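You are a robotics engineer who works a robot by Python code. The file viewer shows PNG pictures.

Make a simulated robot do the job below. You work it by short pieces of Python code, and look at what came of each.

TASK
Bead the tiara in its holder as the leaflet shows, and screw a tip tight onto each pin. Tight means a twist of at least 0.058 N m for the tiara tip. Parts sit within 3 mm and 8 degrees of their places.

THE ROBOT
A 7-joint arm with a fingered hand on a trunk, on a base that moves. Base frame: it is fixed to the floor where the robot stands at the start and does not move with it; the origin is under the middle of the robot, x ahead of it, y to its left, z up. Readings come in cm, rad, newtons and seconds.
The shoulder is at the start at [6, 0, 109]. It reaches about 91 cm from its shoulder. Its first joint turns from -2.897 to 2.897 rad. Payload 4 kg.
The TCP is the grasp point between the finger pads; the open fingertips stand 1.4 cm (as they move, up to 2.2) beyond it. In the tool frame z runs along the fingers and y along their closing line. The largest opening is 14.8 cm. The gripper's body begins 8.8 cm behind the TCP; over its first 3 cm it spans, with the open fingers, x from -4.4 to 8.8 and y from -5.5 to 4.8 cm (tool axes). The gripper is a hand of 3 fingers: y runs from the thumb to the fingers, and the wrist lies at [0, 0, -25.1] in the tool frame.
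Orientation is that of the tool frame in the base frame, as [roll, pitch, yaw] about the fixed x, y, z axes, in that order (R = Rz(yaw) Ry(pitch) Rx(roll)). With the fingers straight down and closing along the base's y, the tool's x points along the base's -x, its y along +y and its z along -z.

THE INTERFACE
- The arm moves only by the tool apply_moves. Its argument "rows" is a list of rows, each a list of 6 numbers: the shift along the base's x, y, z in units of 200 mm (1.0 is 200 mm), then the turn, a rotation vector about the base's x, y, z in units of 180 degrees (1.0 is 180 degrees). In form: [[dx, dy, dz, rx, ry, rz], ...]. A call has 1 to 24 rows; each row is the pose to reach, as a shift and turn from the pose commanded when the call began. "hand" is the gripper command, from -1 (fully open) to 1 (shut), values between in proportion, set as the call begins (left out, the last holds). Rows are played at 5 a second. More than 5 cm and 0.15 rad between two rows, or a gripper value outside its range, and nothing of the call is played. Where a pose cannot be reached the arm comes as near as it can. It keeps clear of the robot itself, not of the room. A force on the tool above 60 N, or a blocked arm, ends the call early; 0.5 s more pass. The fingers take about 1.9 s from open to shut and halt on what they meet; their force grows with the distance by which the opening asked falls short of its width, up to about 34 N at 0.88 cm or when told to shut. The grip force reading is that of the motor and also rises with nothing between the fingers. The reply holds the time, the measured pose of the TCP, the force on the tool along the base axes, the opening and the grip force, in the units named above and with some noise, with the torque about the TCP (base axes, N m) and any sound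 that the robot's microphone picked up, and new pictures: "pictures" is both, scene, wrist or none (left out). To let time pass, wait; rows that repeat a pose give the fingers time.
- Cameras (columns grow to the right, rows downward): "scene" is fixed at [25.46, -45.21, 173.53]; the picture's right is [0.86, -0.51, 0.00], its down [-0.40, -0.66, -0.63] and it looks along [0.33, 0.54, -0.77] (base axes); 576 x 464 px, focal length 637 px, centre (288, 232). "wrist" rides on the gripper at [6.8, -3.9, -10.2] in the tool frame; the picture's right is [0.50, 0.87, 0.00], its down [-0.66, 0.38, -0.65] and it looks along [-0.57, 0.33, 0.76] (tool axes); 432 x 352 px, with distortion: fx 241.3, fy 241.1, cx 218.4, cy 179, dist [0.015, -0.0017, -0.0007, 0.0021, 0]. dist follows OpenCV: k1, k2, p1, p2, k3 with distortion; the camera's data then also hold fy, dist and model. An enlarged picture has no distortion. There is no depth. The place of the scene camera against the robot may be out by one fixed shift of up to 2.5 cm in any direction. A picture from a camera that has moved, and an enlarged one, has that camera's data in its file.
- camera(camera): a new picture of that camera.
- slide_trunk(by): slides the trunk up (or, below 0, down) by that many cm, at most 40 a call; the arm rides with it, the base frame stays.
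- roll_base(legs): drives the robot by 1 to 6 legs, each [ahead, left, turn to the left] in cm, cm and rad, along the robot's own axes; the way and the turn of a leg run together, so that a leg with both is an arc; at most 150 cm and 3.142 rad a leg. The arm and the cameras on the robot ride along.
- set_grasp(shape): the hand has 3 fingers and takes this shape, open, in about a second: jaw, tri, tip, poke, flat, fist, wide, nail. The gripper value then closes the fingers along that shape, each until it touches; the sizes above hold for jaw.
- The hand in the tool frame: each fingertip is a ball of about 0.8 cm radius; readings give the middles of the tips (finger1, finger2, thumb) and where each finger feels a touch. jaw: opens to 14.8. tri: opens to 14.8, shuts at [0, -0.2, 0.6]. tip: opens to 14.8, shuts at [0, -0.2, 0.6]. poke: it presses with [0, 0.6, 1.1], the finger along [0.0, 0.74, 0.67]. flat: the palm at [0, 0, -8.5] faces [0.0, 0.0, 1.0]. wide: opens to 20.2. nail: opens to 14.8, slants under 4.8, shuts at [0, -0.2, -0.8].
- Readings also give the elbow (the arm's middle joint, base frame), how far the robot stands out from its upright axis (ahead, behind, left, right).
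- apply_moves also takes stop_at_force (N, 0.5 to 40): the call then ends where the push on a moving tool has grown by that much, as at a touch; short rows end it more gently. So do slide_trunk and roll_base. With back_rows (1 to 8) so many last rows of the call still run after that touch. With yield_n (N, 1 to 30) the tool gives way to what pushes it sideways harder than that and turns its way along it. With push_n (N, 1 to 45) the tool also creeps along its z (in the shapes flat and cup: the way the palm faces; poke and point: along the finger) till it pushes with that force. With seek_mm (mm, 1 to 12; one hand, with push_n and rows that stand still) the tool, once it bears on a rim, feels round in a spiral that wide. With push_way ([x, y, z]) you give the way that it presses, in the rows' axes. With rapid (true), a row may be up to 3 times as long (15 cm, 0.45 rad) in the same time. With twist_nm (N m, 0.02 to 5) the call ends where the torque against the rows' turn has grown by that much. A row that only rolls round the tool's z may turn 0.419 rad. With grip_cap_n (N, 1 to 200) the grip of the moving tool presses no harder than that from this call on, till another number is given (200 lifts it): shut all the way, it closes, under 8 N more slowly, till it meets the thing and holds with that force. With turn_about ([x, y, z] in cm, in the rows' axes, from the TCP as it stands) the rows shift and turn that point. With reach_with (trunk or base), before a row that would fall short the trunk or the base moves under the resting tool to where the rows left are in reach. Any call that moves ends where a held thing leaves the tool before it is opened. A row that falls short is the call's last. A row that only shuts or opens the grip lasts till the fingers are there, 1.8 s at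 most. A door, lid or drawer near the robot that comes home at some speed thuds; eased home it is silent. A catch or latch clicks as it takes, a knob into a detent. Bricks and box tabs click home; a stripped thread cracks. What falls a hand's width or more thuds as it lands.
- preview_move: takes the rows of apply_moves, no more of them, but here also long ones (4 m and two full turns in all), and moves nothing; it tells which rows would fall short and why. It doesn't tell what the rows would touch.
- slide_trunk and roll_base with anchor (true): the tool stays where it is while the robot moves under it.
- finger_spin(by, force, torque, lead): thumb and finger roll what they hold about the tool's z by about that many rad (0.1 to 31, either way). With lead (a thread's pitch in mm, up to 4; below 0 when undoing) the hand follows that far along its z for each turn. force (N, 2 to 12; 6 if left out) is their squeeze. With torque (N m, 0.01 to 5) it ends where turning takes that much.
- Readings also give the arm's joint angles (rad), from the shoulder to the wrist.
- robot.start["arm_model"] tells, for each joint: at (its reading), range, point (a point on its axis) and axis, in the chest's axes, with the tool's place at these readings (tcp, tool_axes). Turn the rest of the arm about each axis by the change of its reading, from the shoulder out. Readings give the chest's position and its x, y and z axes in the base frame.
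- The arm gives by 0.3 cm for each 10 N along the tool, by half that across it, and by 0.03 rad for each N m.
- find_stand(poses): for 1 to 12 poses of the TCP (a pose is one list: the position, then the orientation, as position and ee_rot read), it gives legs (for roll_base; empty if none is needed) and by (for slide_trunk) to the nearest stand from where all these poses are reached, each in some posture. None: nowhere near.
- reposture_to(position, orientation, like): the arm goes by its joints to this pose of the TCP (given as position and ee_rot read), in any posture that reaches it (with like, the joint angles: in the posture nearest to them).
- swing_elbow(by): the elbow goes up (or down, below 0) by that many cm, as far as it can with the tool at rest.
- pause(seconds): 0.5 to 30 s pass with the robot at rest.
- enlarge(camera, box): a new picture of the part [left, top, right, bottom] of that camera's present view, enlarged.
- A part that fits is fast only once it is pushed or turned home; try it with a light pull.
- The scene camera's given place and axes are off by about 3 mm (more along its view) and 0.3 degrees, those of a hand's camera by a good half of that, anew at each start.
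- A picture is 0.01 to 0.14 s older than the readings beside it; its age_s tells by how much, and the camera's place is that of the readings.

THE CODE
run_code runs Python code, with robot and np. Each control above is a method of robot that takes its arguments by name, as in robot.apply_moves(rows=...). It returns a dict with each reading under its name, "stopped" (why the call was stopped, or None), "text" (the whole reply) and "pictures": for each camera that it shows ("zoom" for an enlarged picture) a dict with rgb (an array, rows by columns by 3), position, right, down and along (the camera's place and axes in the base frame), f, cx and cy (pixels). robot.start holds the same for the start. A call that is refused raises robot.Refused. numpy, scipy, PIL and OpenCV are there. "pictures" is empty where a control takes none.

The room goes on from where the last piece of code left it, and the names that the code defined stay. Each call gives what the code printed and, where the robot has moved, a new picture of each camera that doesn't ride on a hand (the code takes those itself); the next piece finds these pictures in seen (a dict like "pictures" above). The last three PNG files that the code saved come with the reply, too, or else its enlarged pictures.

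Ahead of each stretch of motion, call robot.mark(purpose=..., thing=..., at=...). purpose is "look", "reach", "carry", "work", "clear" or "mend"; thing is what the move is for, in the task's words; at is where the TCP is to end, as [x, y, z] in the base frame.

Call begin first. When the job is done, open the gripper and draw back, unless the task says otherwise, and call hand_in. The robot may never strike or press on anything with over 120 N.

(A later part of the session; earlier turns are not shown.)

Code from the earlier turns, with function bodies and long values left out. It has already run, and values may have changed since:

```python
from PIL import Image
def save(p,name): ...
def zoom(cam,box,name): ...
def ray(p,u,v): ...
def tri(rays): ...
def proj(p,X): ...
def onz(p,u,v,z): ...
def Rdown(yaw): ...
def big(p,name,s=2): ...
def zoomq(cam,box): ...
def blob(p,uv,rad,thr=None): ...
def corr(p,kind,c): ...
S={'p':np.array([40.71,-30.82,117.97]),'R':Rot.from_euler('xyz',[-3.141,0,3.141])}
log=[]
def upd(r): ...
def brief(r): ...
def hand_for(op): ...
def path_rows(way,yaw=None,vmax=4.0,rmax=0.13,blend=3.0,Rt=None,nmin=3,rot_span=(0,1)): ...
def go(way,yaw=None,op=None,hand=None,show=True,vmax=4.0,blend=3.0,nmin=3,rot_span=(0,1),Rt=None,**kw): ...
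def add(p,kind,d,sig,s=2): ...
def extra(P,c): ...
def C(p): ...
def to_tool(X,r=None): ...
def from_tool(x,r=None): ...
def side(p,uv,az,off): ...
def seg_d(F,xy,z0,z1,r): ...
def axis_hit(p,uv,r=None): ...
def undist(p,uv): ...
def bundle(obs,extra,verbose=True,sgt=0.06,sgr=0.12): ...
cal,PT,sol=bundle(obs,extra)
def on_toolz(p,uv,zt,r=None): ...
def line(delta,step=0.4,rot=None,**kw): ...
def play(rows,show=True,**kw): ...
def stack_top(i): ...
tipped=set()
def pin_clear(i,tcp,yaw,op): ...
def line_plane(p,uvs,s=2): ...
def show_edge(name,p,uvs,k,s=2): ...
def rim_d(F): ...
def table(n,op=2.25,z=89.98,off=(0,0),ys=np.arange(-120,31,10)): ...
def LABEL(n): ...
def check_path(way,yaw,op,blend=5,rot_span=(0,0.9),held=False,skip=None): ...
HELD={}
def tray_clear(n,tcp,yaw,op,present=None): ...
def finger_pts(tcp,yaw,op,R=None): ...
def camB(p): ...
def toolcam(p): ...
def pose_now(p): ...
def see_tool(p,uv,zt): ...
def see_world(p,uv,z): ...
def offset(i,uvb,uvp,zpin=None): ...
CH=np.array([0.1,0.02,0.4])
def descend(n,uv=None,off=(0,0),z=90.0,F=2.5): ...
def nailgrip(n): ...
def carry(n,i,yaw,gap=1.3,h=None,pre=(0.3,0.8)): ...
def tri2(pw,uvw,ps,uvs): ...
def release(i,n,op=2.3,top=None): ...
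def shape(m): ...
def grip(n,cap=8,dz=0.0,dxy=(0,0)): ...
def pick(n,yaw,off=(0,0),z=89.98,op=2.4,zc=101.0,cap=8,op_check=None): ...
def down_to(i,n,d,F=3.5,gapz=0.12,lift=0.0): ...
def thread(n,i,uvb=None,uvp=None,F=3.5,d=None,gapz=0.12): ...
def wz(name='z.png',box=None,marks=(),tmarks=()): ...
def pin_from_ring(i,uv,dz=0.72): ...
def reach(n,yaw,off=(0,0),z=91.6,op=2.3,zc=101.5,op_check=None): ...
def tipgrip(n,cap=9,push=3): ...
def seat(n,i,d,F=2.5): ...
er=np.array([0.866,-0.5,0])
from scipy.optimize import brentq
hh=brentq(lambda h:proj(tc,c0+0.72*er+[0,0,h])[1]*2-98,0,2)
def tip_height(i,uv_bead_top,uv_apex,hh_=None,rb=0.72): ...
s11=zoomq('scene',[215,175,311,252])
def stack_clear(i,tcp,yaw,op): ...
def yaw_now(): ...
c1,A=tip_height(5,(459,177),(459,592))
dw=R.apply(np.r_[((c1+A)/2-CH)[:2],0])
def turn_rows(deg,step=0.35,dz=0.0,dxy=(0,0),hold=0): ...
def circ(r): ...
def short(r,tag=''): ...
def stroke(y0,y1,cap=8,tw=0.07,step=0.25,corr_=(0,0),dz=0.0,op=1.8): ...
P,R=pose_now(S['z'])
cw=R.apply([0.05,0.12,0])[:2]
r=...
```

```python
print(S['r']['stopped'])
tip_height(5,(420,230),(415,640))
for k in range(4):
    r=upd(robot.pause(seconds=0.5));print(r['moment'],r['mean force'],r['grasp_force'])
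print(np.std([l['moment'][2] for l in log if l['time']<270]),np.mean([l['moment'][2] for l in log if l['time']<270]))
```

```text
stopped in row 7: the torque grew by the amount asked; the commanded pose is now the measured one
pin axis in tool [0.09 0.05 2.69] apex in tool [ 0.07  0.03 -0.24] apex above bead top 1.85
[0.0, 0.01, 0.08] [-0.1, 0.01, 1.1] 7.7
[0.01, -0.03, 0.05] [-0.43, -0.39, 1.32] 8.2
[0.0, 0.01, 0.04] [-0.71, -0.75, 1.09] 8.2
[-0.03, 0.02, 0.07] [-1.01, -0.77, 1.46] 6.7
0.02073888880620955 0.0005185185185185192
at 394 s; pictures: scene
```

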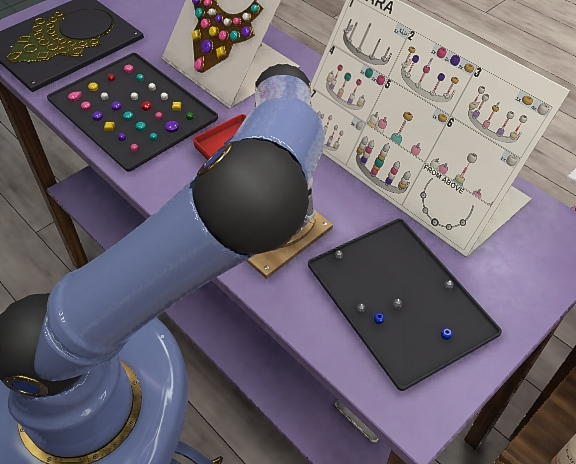

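```python
def z_on_pin(p,uv,i):
    o,d=ray(C(p),uv[0]/2,uv[1]/2);t=((PT[f'T{i}'][:2]-o[:2])@d[:2])/(d[:2]@d[:2]);return (o+t*d)
print('apex5',z_on_pin(s11,(833,534),5).round(2))
print('white top 1',z_on_pin(s11,(209,100),1).round(2),'pin top',z_on_pin(s11,(206,66),1).round(2),stack_top(1))
print('pink top 2',z_on_pin(s11,(146,233),2).round(2),'pin top',z_on_pin(s11,(141,195),2).round(2),stack_top(2))
print('white top 3',z_on_pin(s11,(254,319),3).round(2),'pin top',z_on_pin(s11,(250,281),3).round(2),stack_top(3))
im=np.asarray(s11['rgb'])[250:395,370:465].astype(np.uint8);Image.fromarray(im).resize((570,870),Image.BICUBIC).save('a.png')
```

```text
apex5 [59.93 11.58 94.8 ]
white top 1 [57.12 24.22 93.25] pin top [57.12 24.21 93.95] 93.24648583609437
pink top 2 [54.58 21.02 94.86] pin top [54.57 21.02 95.63] 94.93290260330055
white top 3 [54.24 16.92 97.21] pin top [54.24 16.92 97.96] 97.37380199857104
at 394 s; pictures: a.png
```

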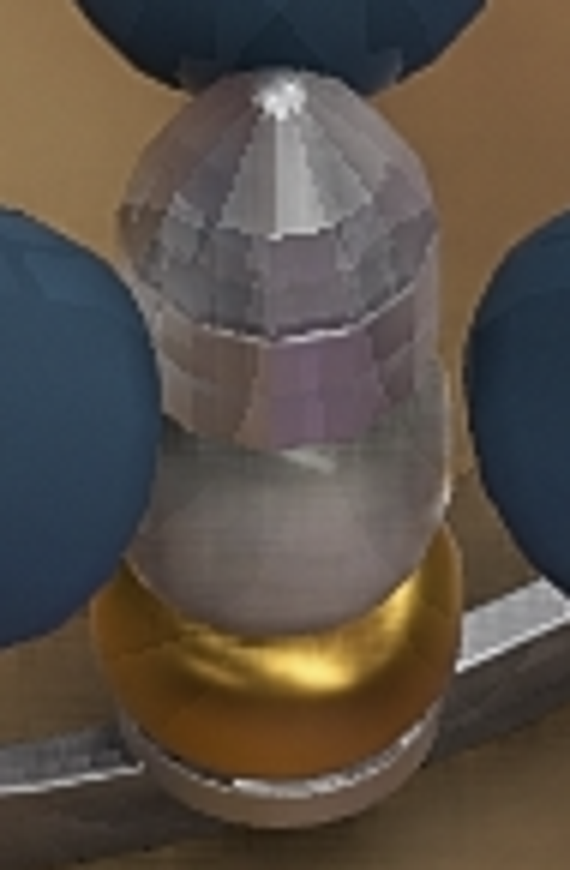

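```python
r=stroke(-30,-80,cap=12,tw=0.085,step=0.08,dz=-0.2)
wz('z1.png')
for k in range(2):
    r=upd(robot.pause(seconds=0.5));print(r['moment'],r['mean force'],r['grasp_force'])
```

```text
t 400.4 p [60.07, 11.64, 94.44] yaw -80 F [0.8, -0.4, 0.1] Mz 0.1 op 0.96 gf 11.4 touch [[0.41, 0.28, 0.5], [-0.75, 0.46, 0.62], [-0.04, -0.8, 0.58]] | stopped in row 12: the torque grew by the amount asked; the commanded 
[-0.01, 0.02, 0.09] [1.93, 0.65, -0.28] 12.1
[0.0, -0.02, 0.09] [2.13, 0.36, -0.3] 12.4
at 401 s; pictures: scene, z1.png
```

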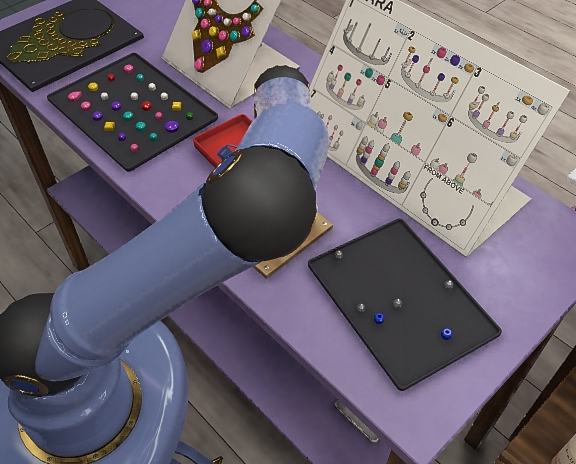

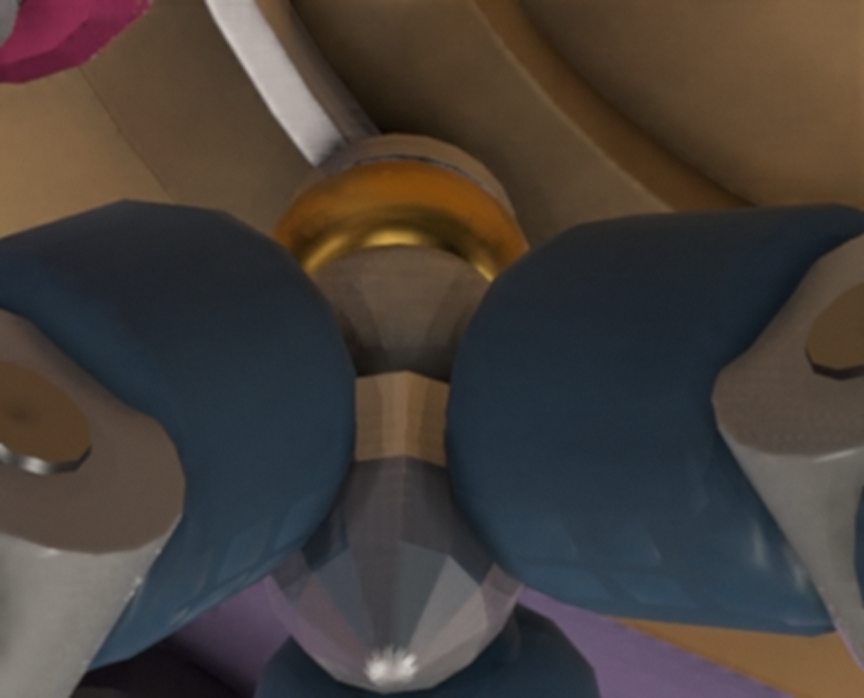

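```python
def leave(i,top=None):
    p=S['p'];top=top or p[2]+3.0
    robot.mark(purpose='clear',thing='tiara tip',at=[p[0],p[1],top])
    rows=[[0]*6]+path_rows([[p[0],p[1],top]],vmax=2.5)
    r=play(rows,hand=hand_for(2.1),grip_cap_n=200,show=False);short(r,'leave');tipped.add(i);return r
leave(5)
table('tip3',z=89.85,op=2.2,ys=np.arange(-130,-59,10))
reach('tip3',-100,z=92.2,op=2.25,zc=99.0); wz('z2.png',marks=[PT['tip3']])
r=descend('tip3',None,z=89.8,F=2.5)
if r['position'][2]<90.05:
    r=tipgrip('tip3')
    if 0.9<r['opening']<1.5: carry('tip3',1,-95,gap=1.55)
```

```text
leave t 403.5 p [59.96, 11.63, 97.59] yaw -80 F [-0.6, 0.2, 0.1] Mz 0.01 op 2.11 gf 0.1 touch None | 
tip3 -130:1.6/4.6 -120:1.4/4.3 -110:1.0/4.1 -100:0.7/3.9 -90:0.4/3.9 -80:0.3/4.0 -70:0.4/4.1 -60:0.7/4.4
rows 9 least pin clearance 1.45
t 405.7 p [69.12, -7.88, 92.11] rot [-3.14, 0.0, 1.399] F [-0.3, 0.1, 0.4] M [-0.01, 0.03, 0.01] open 2.21 gf 0.1 stop None
    fingertips: [[1.67, 0.89, 0.66], [-1.59, 0.9, 0.63], [0.0, -1.98, 0.58]] | joints allow a turn about the tool's z of: [2.618, -3.84]
  predicted px 414 386
bead seen [69.01 -7.78 90.12] shift [-0.04  0.05]
t 407.8 p [69.05, -7.67, 89.81] rot [3.14, 0.003, 1.4] F [0.7, 0.3, 0.2] M [-0.02, 0.0, -0.03] open 2.31 gf 0.1 stop stopped in row 6: the force on the tool changed by as much as was asked; the commanded pose now lies on the row's line, as far along as the tool got
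    fingertips: [[1.67, 0.89, 0.66], [-1.59, 0.9, 0.63], [0.0, -1.98, 0.58]] | touch: [-, -, [0.12, -2.14, 1.59]] | joints allow a turn about the tool's z of: [2.618, -3.84] | stopped in row 6: the force on the tool changed by as much as was asked; the commanded pose now lies on the row's line, as far along as the tool got
t 409.8 p [69.06, -7.7, 89.87] rot [3.138, 0.003, 1.4] F [-1.0, 0.6, 2.9] M [0.01, -0.03, -0.01] open 1.19 gf 8.9 stop None
    mean force: [-0.4, -0.06, 3.14] | fingertips: [[1.1, 0.61, 0.52], [-1.12, 0.64, 0.46], [-0.02, -1.21, 0.51]] | touch: [[0.74, 0.58, 0.7], [-0.71, 0.41, 0.69], [0.04, -0.76, 0.62]] | joints allow a turn about the tool's z of: [2.618, -3.84]
held top at tool z -0.18
rows 17 least pin clearance 1.18
t 413.9 p [57.07, 24.08, 96.85] rot [-3.135, -0.005, 1.485] F [-0.3, 0.0, -0.5] M [0.0, -0.01, 0.02] open 1.22 gf 8.5 stop None
    fingertips: [[1.09, 0.71, 0.47], [-1.12, 0.64, 0.46], [-0.02, -1.21, 0.51]] | touch: [[0.68, 0.54, 0.51], [-0.55, 0.36, 0.47], [-0.02, -0.62, 0.48]] | joints allow a turn about the tool's z of: [1.92, -4.538]
  predicted px 438 308
  predicted px 417 628
at 414 s; pictures: scene, z.png
```

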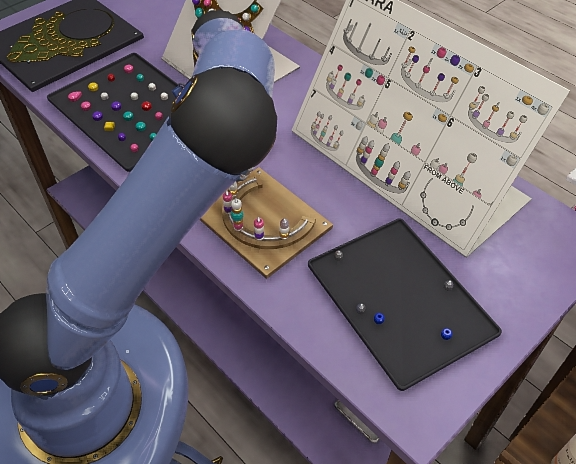

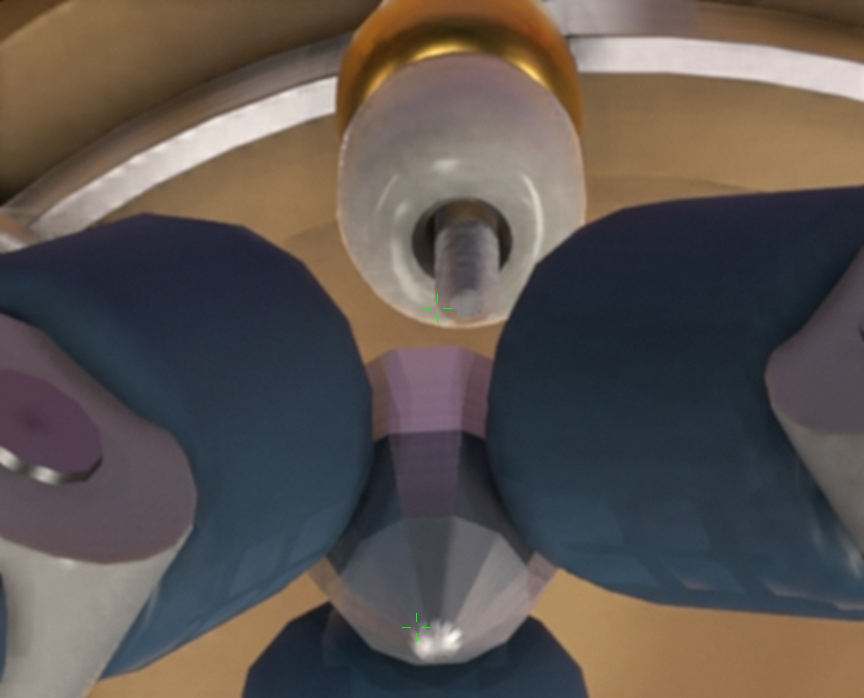

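```python
HELD['zt']=-0.2
def over(n,i,d):
    p=pose_now(S['z'])[0]; goal=p[:2]+d
    z_touch=PT[f'T{i}'][2]+1.7+HELD['zt']; dz=z_touch+0.45-p[2]
    r=play([[d[0]*f/20,d[1]*f/20,dz*g/20,0,0,0] for f,g in((0.75,0.5),(1,1))],show=False)
    wz('z1.png'); p=pose_now(S['z'])[0]; HELD['e']=goal-p[:2]; HELD['z_touch']=z_touch; print('left over by readings',HELD['e'].round(2),p.round(2))
def pin_axis(i,uv_top,rb=0.72,h=None):
    tc=toolcam(S['z']); P,R=pose_now(S['z'])
    return onz(tc,uv_top[0]/2,uv_top[1]/2,P[2]-stack_top(i)+(h or hh))-rb*er
def calib_bead(i,uv_pin,uv_top,rb=0.72):
    tc=toolcam(S['z']); P,R=pose_now(S['z'])
    c=onz(tc,uv_pin[0]/2,uv_pin[1]/2,P[2]-PT[f'T{i}'][2]); c[2]=P[2]-stack_top(i)
    h=brentq(lambda h:proj(tc,c+rb*er+[0,0,h])[1]*2-uv_top[1],0,2.5)
    du=uv_top[0]-proj(tc,c+rb*er+[0,0,h])[0]*2
    print('bead edge depth',round(h,2),'du',round(du,1)); HELD['h']=h;HELD['du']=du
calib_bead(1,(468,303),(461,54))
HELD['ax']=see_tool(S['z'],(431,632),HELD['zt'])
d=offset(1,(431,632),(468,303))
over('tip3',1,d)
```

```text
bead edge depth 1.26 du -3.9
bead in tool [ 0.13  0.09 -0.2 ] pin [57.27 24.33 93.89] vs [57.12 24.22 93.89] shift [0.19 0.14]
left over by readings [0.03 0.1 ] [57.14 24.1  95.91]
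at 415 s; pictures: scene, z1.png
```

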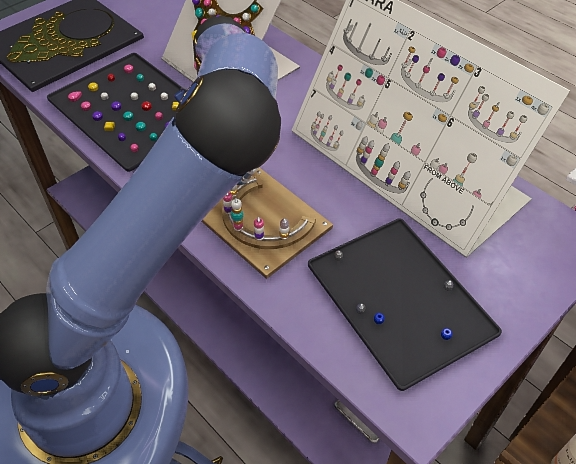

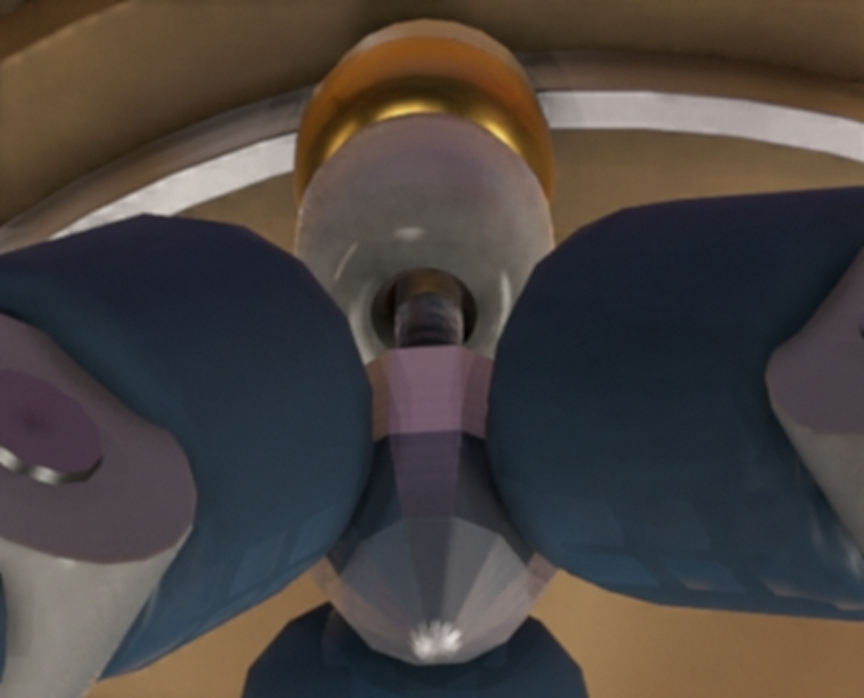

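```python
def settle(n,i,uv_top,F=2.5):
    P,R=pose_now(S['z'])
    c=pin_axis(i,(uv_top[0]-HELD['du'],uv_top[1]),h=HELD['h'])
    e=R.apply(np.r_[(c-HELD['ax'])[:2],0])[:2]; print('left over by picture',e.round(2),'by readings',HELD['e'].round(2))
    e=0.75*e+0.25*HELD['e']
    zs=HELD['z_touch']+np.array([0.35,0.15,0,-0.15,-0.3,-0.4,-0.5,-0.6,-0.7])
    robot.mark(purpose='work',thing='tiara tip',at=[P[0]+e[0],P[1]+e[1],HELD['z_touch']-0.7])
    r=play([[e[0]/20,e[1]/20,(z-P[2])/20,0,0,0] for z in zs],stop_at_force=F)
    wz('z1.png'); print('depth',round(HELD['z_touch']-pose_now(S['z'])[0][2],2))
    return r
r=settle('tip3',1,(425,114))
```

```text
left over by picture [-0.04  0.09] by readings [0.03 0.1 ]
t 416.4 p [57.24, 24.22, 95.07] rot [-3.134, -0.008, 1.485] F [0.3, -0.6, -0.7] M [0.01, 0.0, -0.01] open 1.16 gf 8.9 stop stopped in row 6: the force on the tool changed by as much as was asked; the commanded pose now lies on the row's line, as far along as the tool got
    fingertips: [[1.09, 0.71, 0.47], [-1.12, 0.68, 0.53], [-0.02, -1.21, 0.51]] | touch: [[0.61, 0.48, 0.55], [-0.64, 0.38, 0.45], [-0.06, -0.54, 0.55]] | joints allow a turn about the tool's z of: [1.92, -4.538] | stopped in row 6: the force on the tool changed by as much as was asked; the commanded pose now lies on the row's line, as far along as the tool got
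depth 0.26
at 416 s; pictures: scene, z1.png
```

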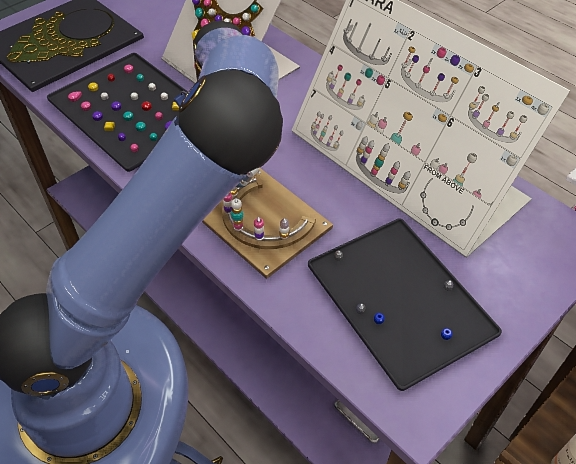

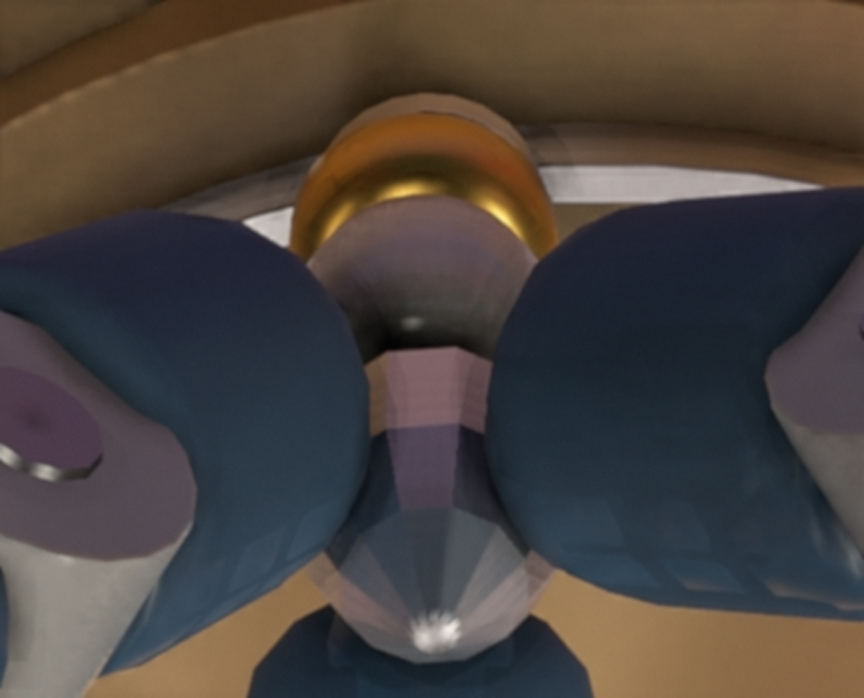

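```python
r=play(turn_rows(-136-yaw_now(),0.14),push_n=1.5,twist_nm=0.06,show=False);short(r);print(r['fingertips'])
wz('z1.png')
```

```text
t 418.0 p [57.14, 24.22, 94.93] yaw -136 F [0.3, -0.5, -0.2] Mz 0.02 op 1.17 gf 9.1 touch [[0.61, 0.54, 0.55], [-0.67, 0.51, 0.53], [0.07, -0.62, 0.54]] | 
[[1.2, 0.63, 0.43], [-1.12, 0.68, 0.53], [-0.02, -1.21, 0.51]]
at 418 s; pictures: scene, z1.png
```

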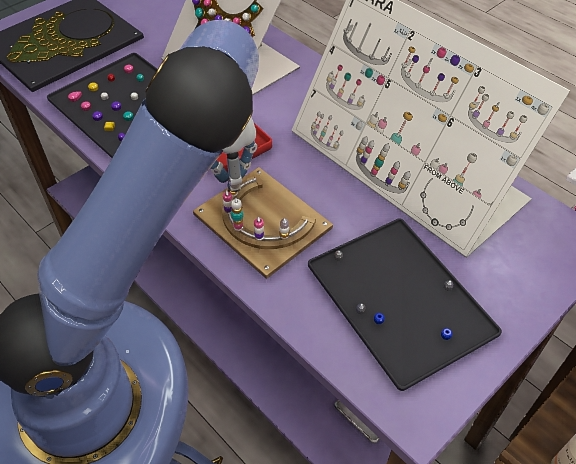

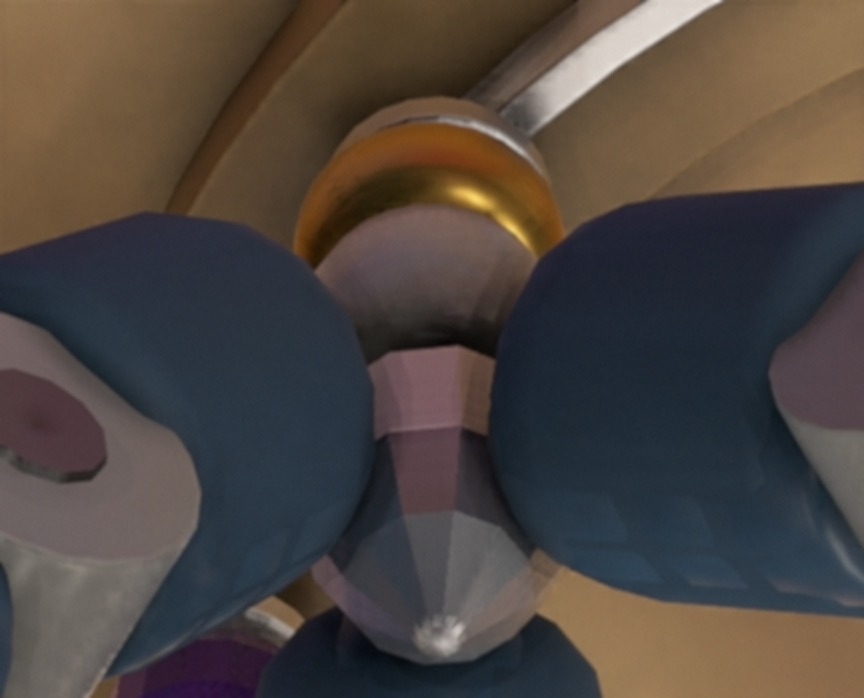

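```python
def screw(i,y0,y1,n,z0,cap=8,tw=0.06,step=0.32):
    """n strokes; z0 = wanted TCP height at the first of them"""
    per=0.07*abs(y1-y0)/360
    for k in range(n):
        r=S['r'];c=circ(r); e=np.zeros(2)
        if c is not None:
            e=0.5*S['R'].apply([c[0],c[1]-0.04,0])[:2]
            if np.linalg.norm(e)<0.05: e[:]=0
        dz=z0-per*k-S['p'][2]; dz=0 if abs(dz)<0.1 else 0.7*dz
        r=stroke(y0,y1,cap=cap,tw=tw,step=step,corr_=e,dz=dz)
        HELD['turned']=HELD.get('turned',0)+(y0-yaw_now()+30)%360-30
        if r['stopped'] or r['opening']<0.5 or r['grasp_force']<2.5: break
    print('turned so far',round(HELD['turned']),'deg');wz('z1.png');return r
HELD['turned']=41
r=screw(1,-64,-136,4,94.72)
```

```text
t 421.8 p [57.19, 24.3, 94.75] yaw -136 F [2.2, 0.0, 1.0] Mz -0.01 op 1.05 gf 6.5 touch [[0.68, 0.37, 0.58], [-0.69, 0.48, 0.64], [-0.03, -0.58, 0.51]] | 
 t 425.6 p [57.13, 24.25, 94.65] yaw -136 F [-0.1, 0.1, -0.4] Mz 0.02 op 0.93 gf 8.1 touch [[0.61, 0.39, 0.59], [-0.63, 0.46, 0.64], [0.0, -0.6, 0.52]] | 
 t 429.4 p [57.15, 24.25, 94.64] yaw -136 F [0.8, -1.5, 0.3] Mz 0.04 op 0.77 gf 5.8 touch [[0.66, 0.39, 0.6], [-0.6, 0.48, 0.62], [0.03, -0.7, 0.62]] | 
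 t 433.2 p [57.2, 24.19, 94.75] yaw -136 F [0.4, 0.8, -0.1] Mz 0.01 op 1.04 gf 5.4 touch [[0.61, 0.37, 0.61], [-0.61, 0.54, 0.59], [-0.01, -0.58, 0.56]] | 
turned so far 329 deg
at 433 s; pictures: scene, z1.png
```

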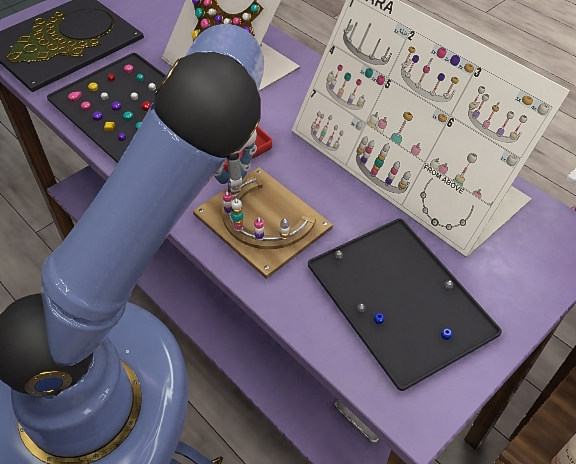

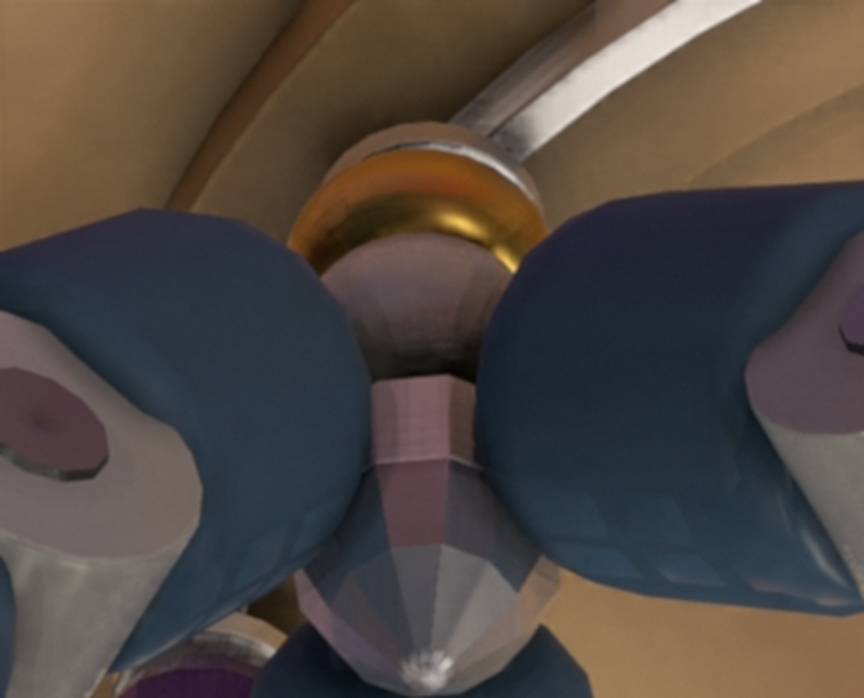

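```python
def h_disc(i,vd,va,z,u=425):
    tc=toolcam(S['z'])
    c1=onz(tc,u/2,vd/2,z-PT[f'B{i}'][2]+0.25)-0.78*er
    o,d=ray(tc,u/2,va/2); t=((c1-o)@er)/(d@er); A=o+t*d
    return round(z-A[2]-PT[f'T{i}'][2],3)
print('P5',h_disc(5,112,652,94.83),h_disc(5,98,630,94.75),h_disc(5,121,642,94.6),h_disc(5,121,640,94.8),h_disc(5,134,665,94.5))
print('P1',h_disc(1,93,631,95.07),h_disc(1,96,634,94.95),h_disc(1,122,670,pose_now(S['z'])[0][2]),pose_now(S['z'])[0][2])
```

```text
P5 1.169 1.077 0.923 0.98 0.965
P1 1.257 1.211 1.198 94.72177030884554
at 433 s; pictures: none, as the robot has not moved
```

```python
def stroke(y0,y1,cap=8,tw=0.07,step=0.25,corr_=(0,0),dz=0.0,op=1.9,push=None):
    back=[[0]*6]+turn_rows((y0-yaw_now()+180)%360-180 if abs(y0-y1)<170 else (y0-yaw_now())%360,0.4,dxy=corr_,dz=dz)
    kw=dict(rapid=True) if (abs(dz)+abs(corr_[0])+abs(corr_[1]))>0 else {}
    r=play(back,show=False,hand=hand_for(op),grip_cap_n=200,**kw)
    if r['stopped'] or r.get('touch'): short(r,'  back')
    if r['stopped']: return r
    kw={}
    if push:
        r=play([[0]*6],show=False,hand=1.0,grip_cap_n=cap)
        r=play(turn_rows(y1-y0,step),show=False,twist_nm=tw,push_n=push)
    else: r=play([[0]*6]+turn_rows(y1-y0,step),show=False,hand=1.0,grip_cap_n=cap,twist_nm=tw)
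    short(r); return r
def screw(i,y0,y1,n,z0,cap=8,tw=0.06,step=0.32,push=None):
    per=0.07*abs(y1-y0)/360
    for k in range(n):
        r=S['r'];c=circ(r); e=np.zeros(2)
        if c is not None:
            e=0.5*S['R'].apply([c[0],c[1]-0.04,0])[:2]
            if np.linalg.norm(e)<0.05: e[:]=0
        dz=z0-per*k-S['p'][2]; dz=0 if abs(dz)<0.1 else 0.7*dz
        r=stroke(y0,y1,cap=cap,tw=tw,step=step,corr_=e,dz=dz,push=push)
        HELD['turned']=HELD.get('turned',0)+(y0-yaw_now()+30)%360-30
        if r['stopped'] or r['opening']<0.5 or r['grasp_force']<2.5: break
    print('turned so far',round(HELD['turned']),'deg');wz('z1.png');return r
r=screw(1,-64,-136,3,94.72,step=0.21,push=3)
```

```text
t 438.2 p [57.21, 24.36, 94.49] yaw -136 F [0.1, 0.8, 3.2] Mz 0.01 op 0.94 gf 7.8 touch [[0.64, 0.33, 0.57], [-0.6, 0.53, 0.64], [0.03, -0.63, 0.59]] | 
 t 442.8 p [57.18, 24.24, 94.41] yaw -136 F [0.2, 1.8, 0.8] Mz 0.02 op 0.94 gf 8.2 touch [[0.62, 0.45, 0.61], [-0.63, 0.57, 0.63], [0.02, -0.63, 0.65]] | 
 t 447.7 p [57.18, 24.24, 94.43] yaw -136 F [0.8, 0.0, 1.6] Mz -0.01 op 1.18 gf 5.6 touch [[0.57, 0.42, 0.54], [-0.62, 0.54, 0.49], [-0.03, -0.66, 0.49]] | 
turned so far 545 deg
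at 448 s; pictures: scene, z1.png
```

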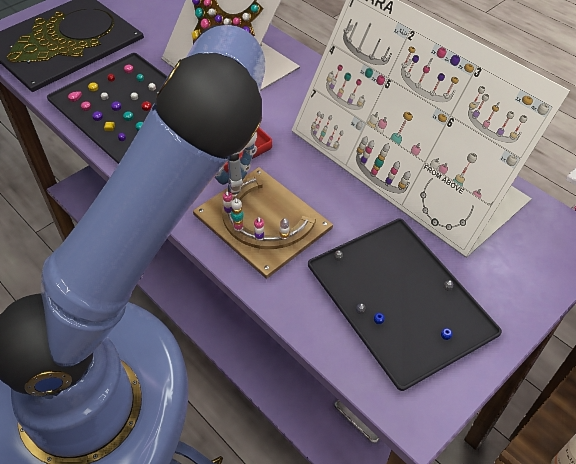

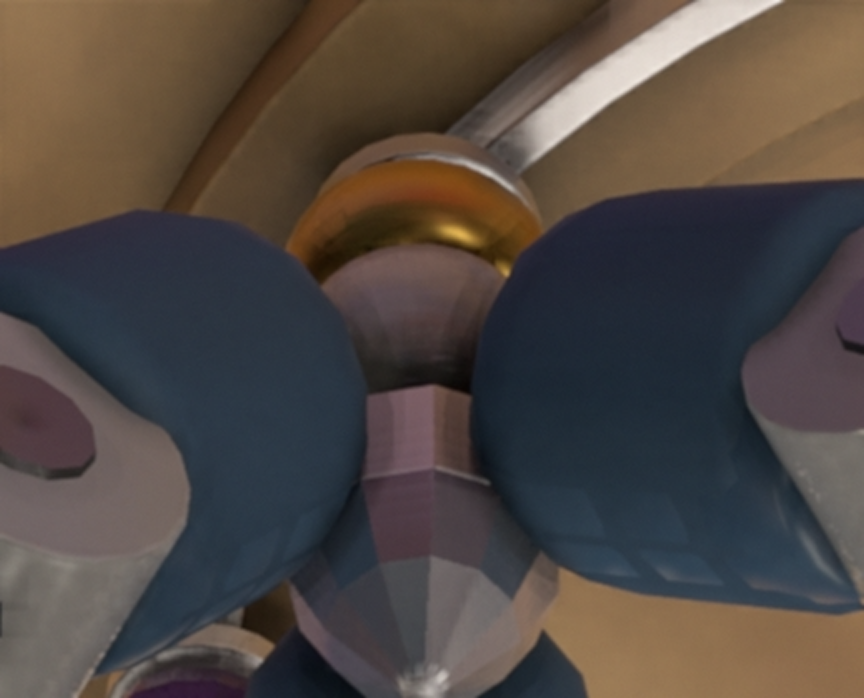

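```python
wz('z1.png',[178,110,262,178]); zb_=S['z']; print(pose_now(zb_)[0])
```

```text
[57.1039851  24.2209292  94.45713676]
at 448 s; pictures: z1.png
```

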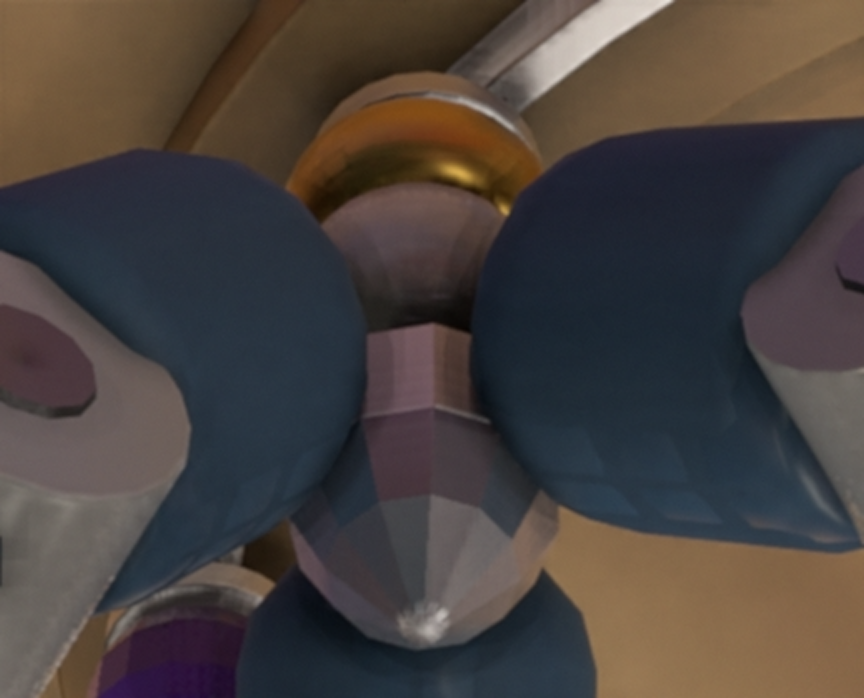

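```python
print(h_disc(1,71,624,94.46))
ZB2=[178,110,262,178]
r=play([[0]*6],show=False,hand=hand_for(1.9),grip_cap_n=200);short(r);wz('z.png',ZB2)
r=play(turn_rows(72,0.4),show=False);short(r);wz('z1.png',ZB2);print(pose_now(S['z'])[0])
```

```text
1.14
 t 448.8 p [57.18, 24.25, 94.38] yaw -135 F [-0.2, -0.6, -0.7] Mz -0.01 op 1.86 gf 0.1 touch None | 
 t 450.1 p [57.23, 24.12, 94.33] yaw -63 F [0.1, -0.3, -0.3] Mz 0.02 op 1.99 gf 0.0 touch None | 
[57.21811765 24.13981101 94.36221431]
at 450 s; pictures: scene, z.png, z1.png
```

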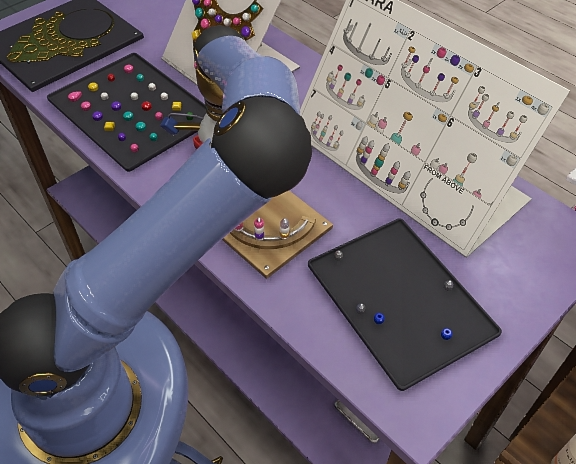

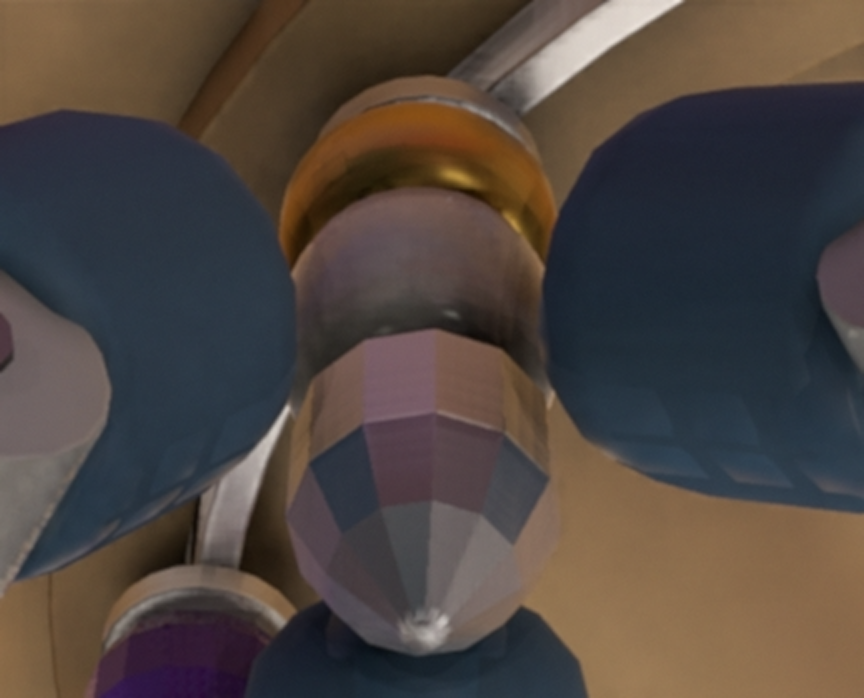

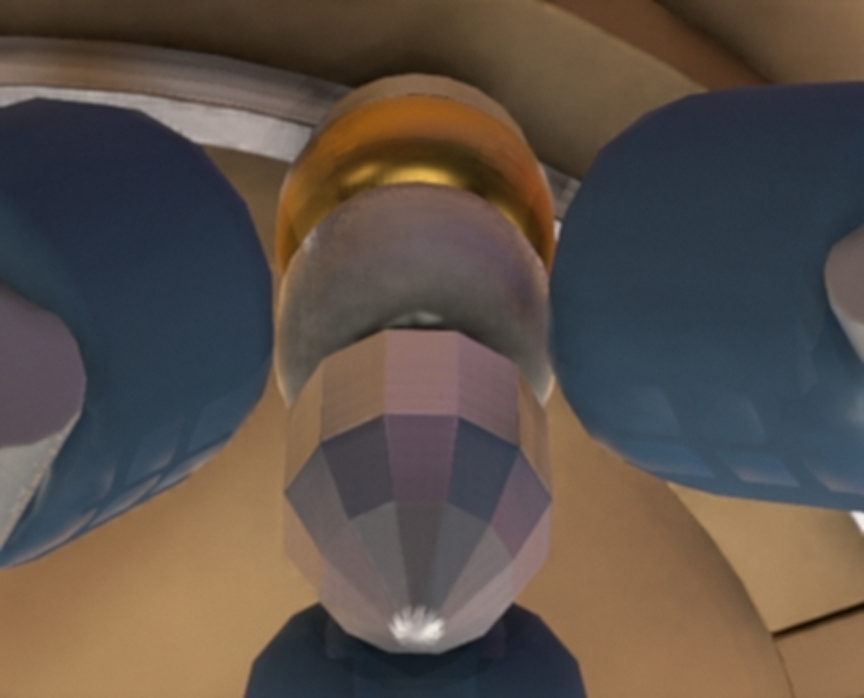

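```python
print(h_disc(1,73,626,94.36))
ZBOX=ZB2
r=screw(1,-64,-136,6,94.62,step=0.26)
```

```text
1.101
 t 453.1 p [57.35, 24.17, 94.48] yaw -137 F [0.6, -1.5, -0.1] Mz 0.02 op 1.21 gf 8.2 touch [[0.57, 0.23, 0.59], [-0.69, 0.3, 0.51], [0.01, -0.67, 0.52]] | 
 t 457.4 p [57.35, 24.27, 94.56] yaw -136 F [0.9, 0.1, -0.1] Mz 0.02 op 0.91 gf 8.1 touch [[0.62, 0.36, 0.56], [-0.6, 0.34, 0.6], [-0.12, -0.67, 0.55]] | 
 t 461.6 p [57.23, 24.23, 94.68] yaw -136 F [-1.5, 0.1, 0.0] Mz 0.01 op 0.94 gf 6.2 touch [[0.59, 0.41, 0.54], [-0.52, 0.4, 0.59], [-0.04, -0.77, 0.56]] | 
 t 466.0 p [57.13, 24.13, 94.56] yaw -136 F [-1.8, -0.8, -0.6] Mz 0.01 op 1.11 gf 8.1 touch [[0.63, 0.31, 0.49], [-0.69, 0.34, 0.57], [0.01, -0.58, 0.55]] | 
 t 470.5 p [57.27, 24.28, 94.53] yaw -136 F [-1.3, -0.5, 0.8] Mz 0.03 op 1.1 gf 5.3 touch [[0.63, 0.22, 0.63], [-0.57, 0.56, 0.57], [-0.01, -0.66, 0.52]] | 
 t 474.9 p [57.19, 24.35, 94.48] yaw -136 F [0.2, 0.6, 1.4] Mz 0.0 op 1.05 gf 5.9 touch [[0.67, 0.39, 0.61], [-0.61, 0.44, 0.51], [-0.03, -0.59, 0.5]] | 
turned so far 978 deg
at 475 s; pictures: scene, z1.png
```

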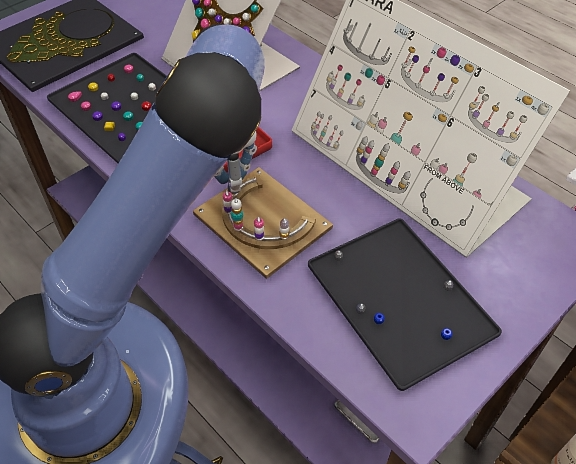

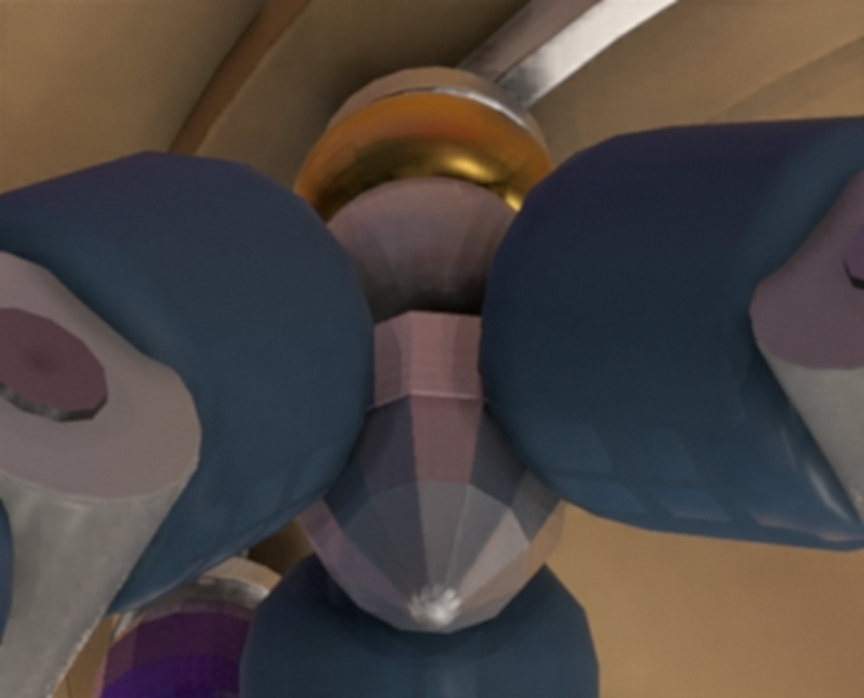

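```python
print(h_disc(1,66,606,pose_now(S['z'])[0][2]))
r=screw(1,-64,-136,9,94.53,step=0.26)
```

```text
1.061
 t 479.2 p [57.29, 24.23, 94.57] yaw -136 F [1.4, -1.1, -0.8] Mz 0.01 op 1.19 gf 5.8 touch [[0.56, 0.38, 0.61], [-0.73, 0.45, 0.58], [-0.03, -0.56, 0.53]] | 
 t 483.6 p [57.09, 24.19, 94.58] yaw -136 F [0.2, 3.4, 0.0] Mz 0.03 op 1.08 gf 7.6 touch [[0.59, 0.26, 0.56], [-0.7, 0.42, 0.6], [-0.08, -0.58, 0.48]] | 
 t 488.2 p [57.18, 24.19, 94.53] yaw -136 F [-0.6, 0.4, 0.1] Mz -0.02 op 1.21 gf 7.9 touch [[0.67, 0.29, 0.58], [-0.56, 0.37, 0.51], [0.02, -0.68, 0.5]] | 
 t 492.6 p [57.18, 24.21, 94.57] yaw -136 F [-0.4, 0.3, 1.1] Mz 0.03 op 1.25 gf 5.4 touch [[0.64, 0.41, 0.56], [-0.62, 0.44, 0.53], [0.06, -0.79, 0.57]] | 
 t 497.1 p [57.16, 24.18, 94.49] yaw -136 F [-1.1, 1.4, -1.0] Mz 0.05 op 1.24 gf 7.7 touch [[0.74, 0.34, 0.55], [-0.62, 0.32, 0.52], [-0.07, -0.67, 0.44]] | 
 t 501.4 p [57.09, 24.28, 94.49] yaw -136 F [0.6, 1.0, 1.1] Mz 0.02 op 1.18 gf 8.2 touch [[0.73, 0.41, 0.53], [-0.62, 0.47, 0.52], [0.05, -0.57, 0.51]] | 
 t 505.4 p [57.29, 24.23, 94.64] yaw -136 F [0.3, -1.0, 0.3] Mz 0.02 op 1.22 gf 5.7 touch [[0.65, 0.29, 0.54], [-0.59, 0.3, 0.55], [0.06, -0.71, 0.54]] | 
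 t 509.5 p [57.25, 24.29, 94.42] yaw -136 F [-1.4, -0.6, 0.8] Mz 0.02 op 1.07 gf 5.6 touch [[0.65, 0.33, 0.57], [-0.59, 0.3, 0.52], [0.1, -0.76, 0.69]] | 
 t 513.6 p [57.2, 24.28, 94.41] yaw -136 F [-2.3, 1.0, 0.3] Mz 0.06 op 1.06 gf 8.2 touch [[0.71, 0.32, 0.58], [-0.46, 0.31, 0.6], [0.02, -0.63, 0.58]] | 
turned so far 1625 deg
at 514 s; pictures: scene, z1.png
```

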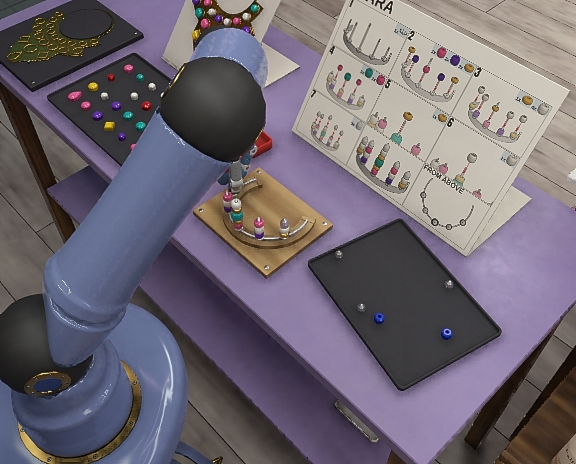

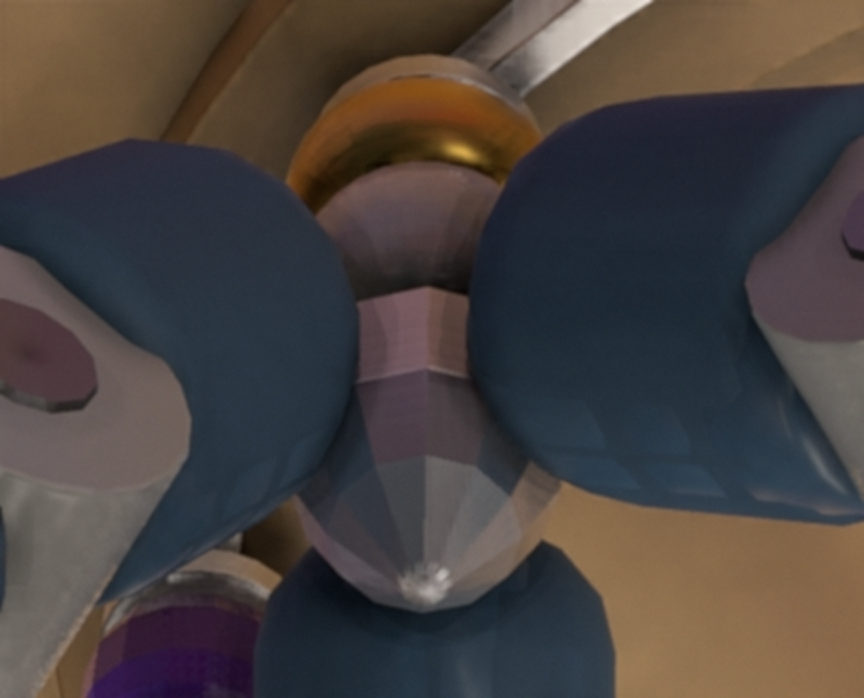

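```python
print(h_disc(1,54,584,pose_now(S['z'])[0][2]))
r=screw(1,-64,-136,3,94.45,cap=12,tw=0.085,step=0.1)
if r['stopped']:
    for k in range(2):
        r=upd(robot.pause(seconds=0.5));print(r['moment'],r['mean force'],r['grasp_force'])
```

```text
0.964
 t 519.8 p [57.23, 24.33, 94.42] yaw -136 F [-2.1, 0.1, -0.1] Mz 0.1 op 1.21 gf 11.6 touch [[0.65, 0.27, 0.5], [-0.65, 0.34, 0.63], [0.13, -0.7, 0.45]] | 
 t 526.6 p [56.98, 24.51, 94.48] yaw -136 F [-7.4, 7.8, 0.9] Mz -0.03 op 0.94 gf 12.2 touch [[0.68, 0.37, 0.52], [-0.47, 0.02, 0.35], [-0.02, -0.37, 0.42]] | 
 t 533.3 p [57.32, 24.12, 94.45] yaw -120 F [-2.1, 0.5, 0.6] Mz 0.06 op 0.89 gf 11.9 touch [[0.49, 0.5, 0.57], [-0.67, -0.05, 0.39], [0.09, -0.76, 0.58]] | stopped in row 12: the torque grew by the amount asked; the commanded 
turned so far 1826 deg
[0.0, -0.06, 0.04] [-3.58, 0.79, 0.46] 12.0
[0.01, -0.03, -0.04] [-4.63, 0.39, 0.85] 12.0
at 534 s; pictures: scene, z1.png
```

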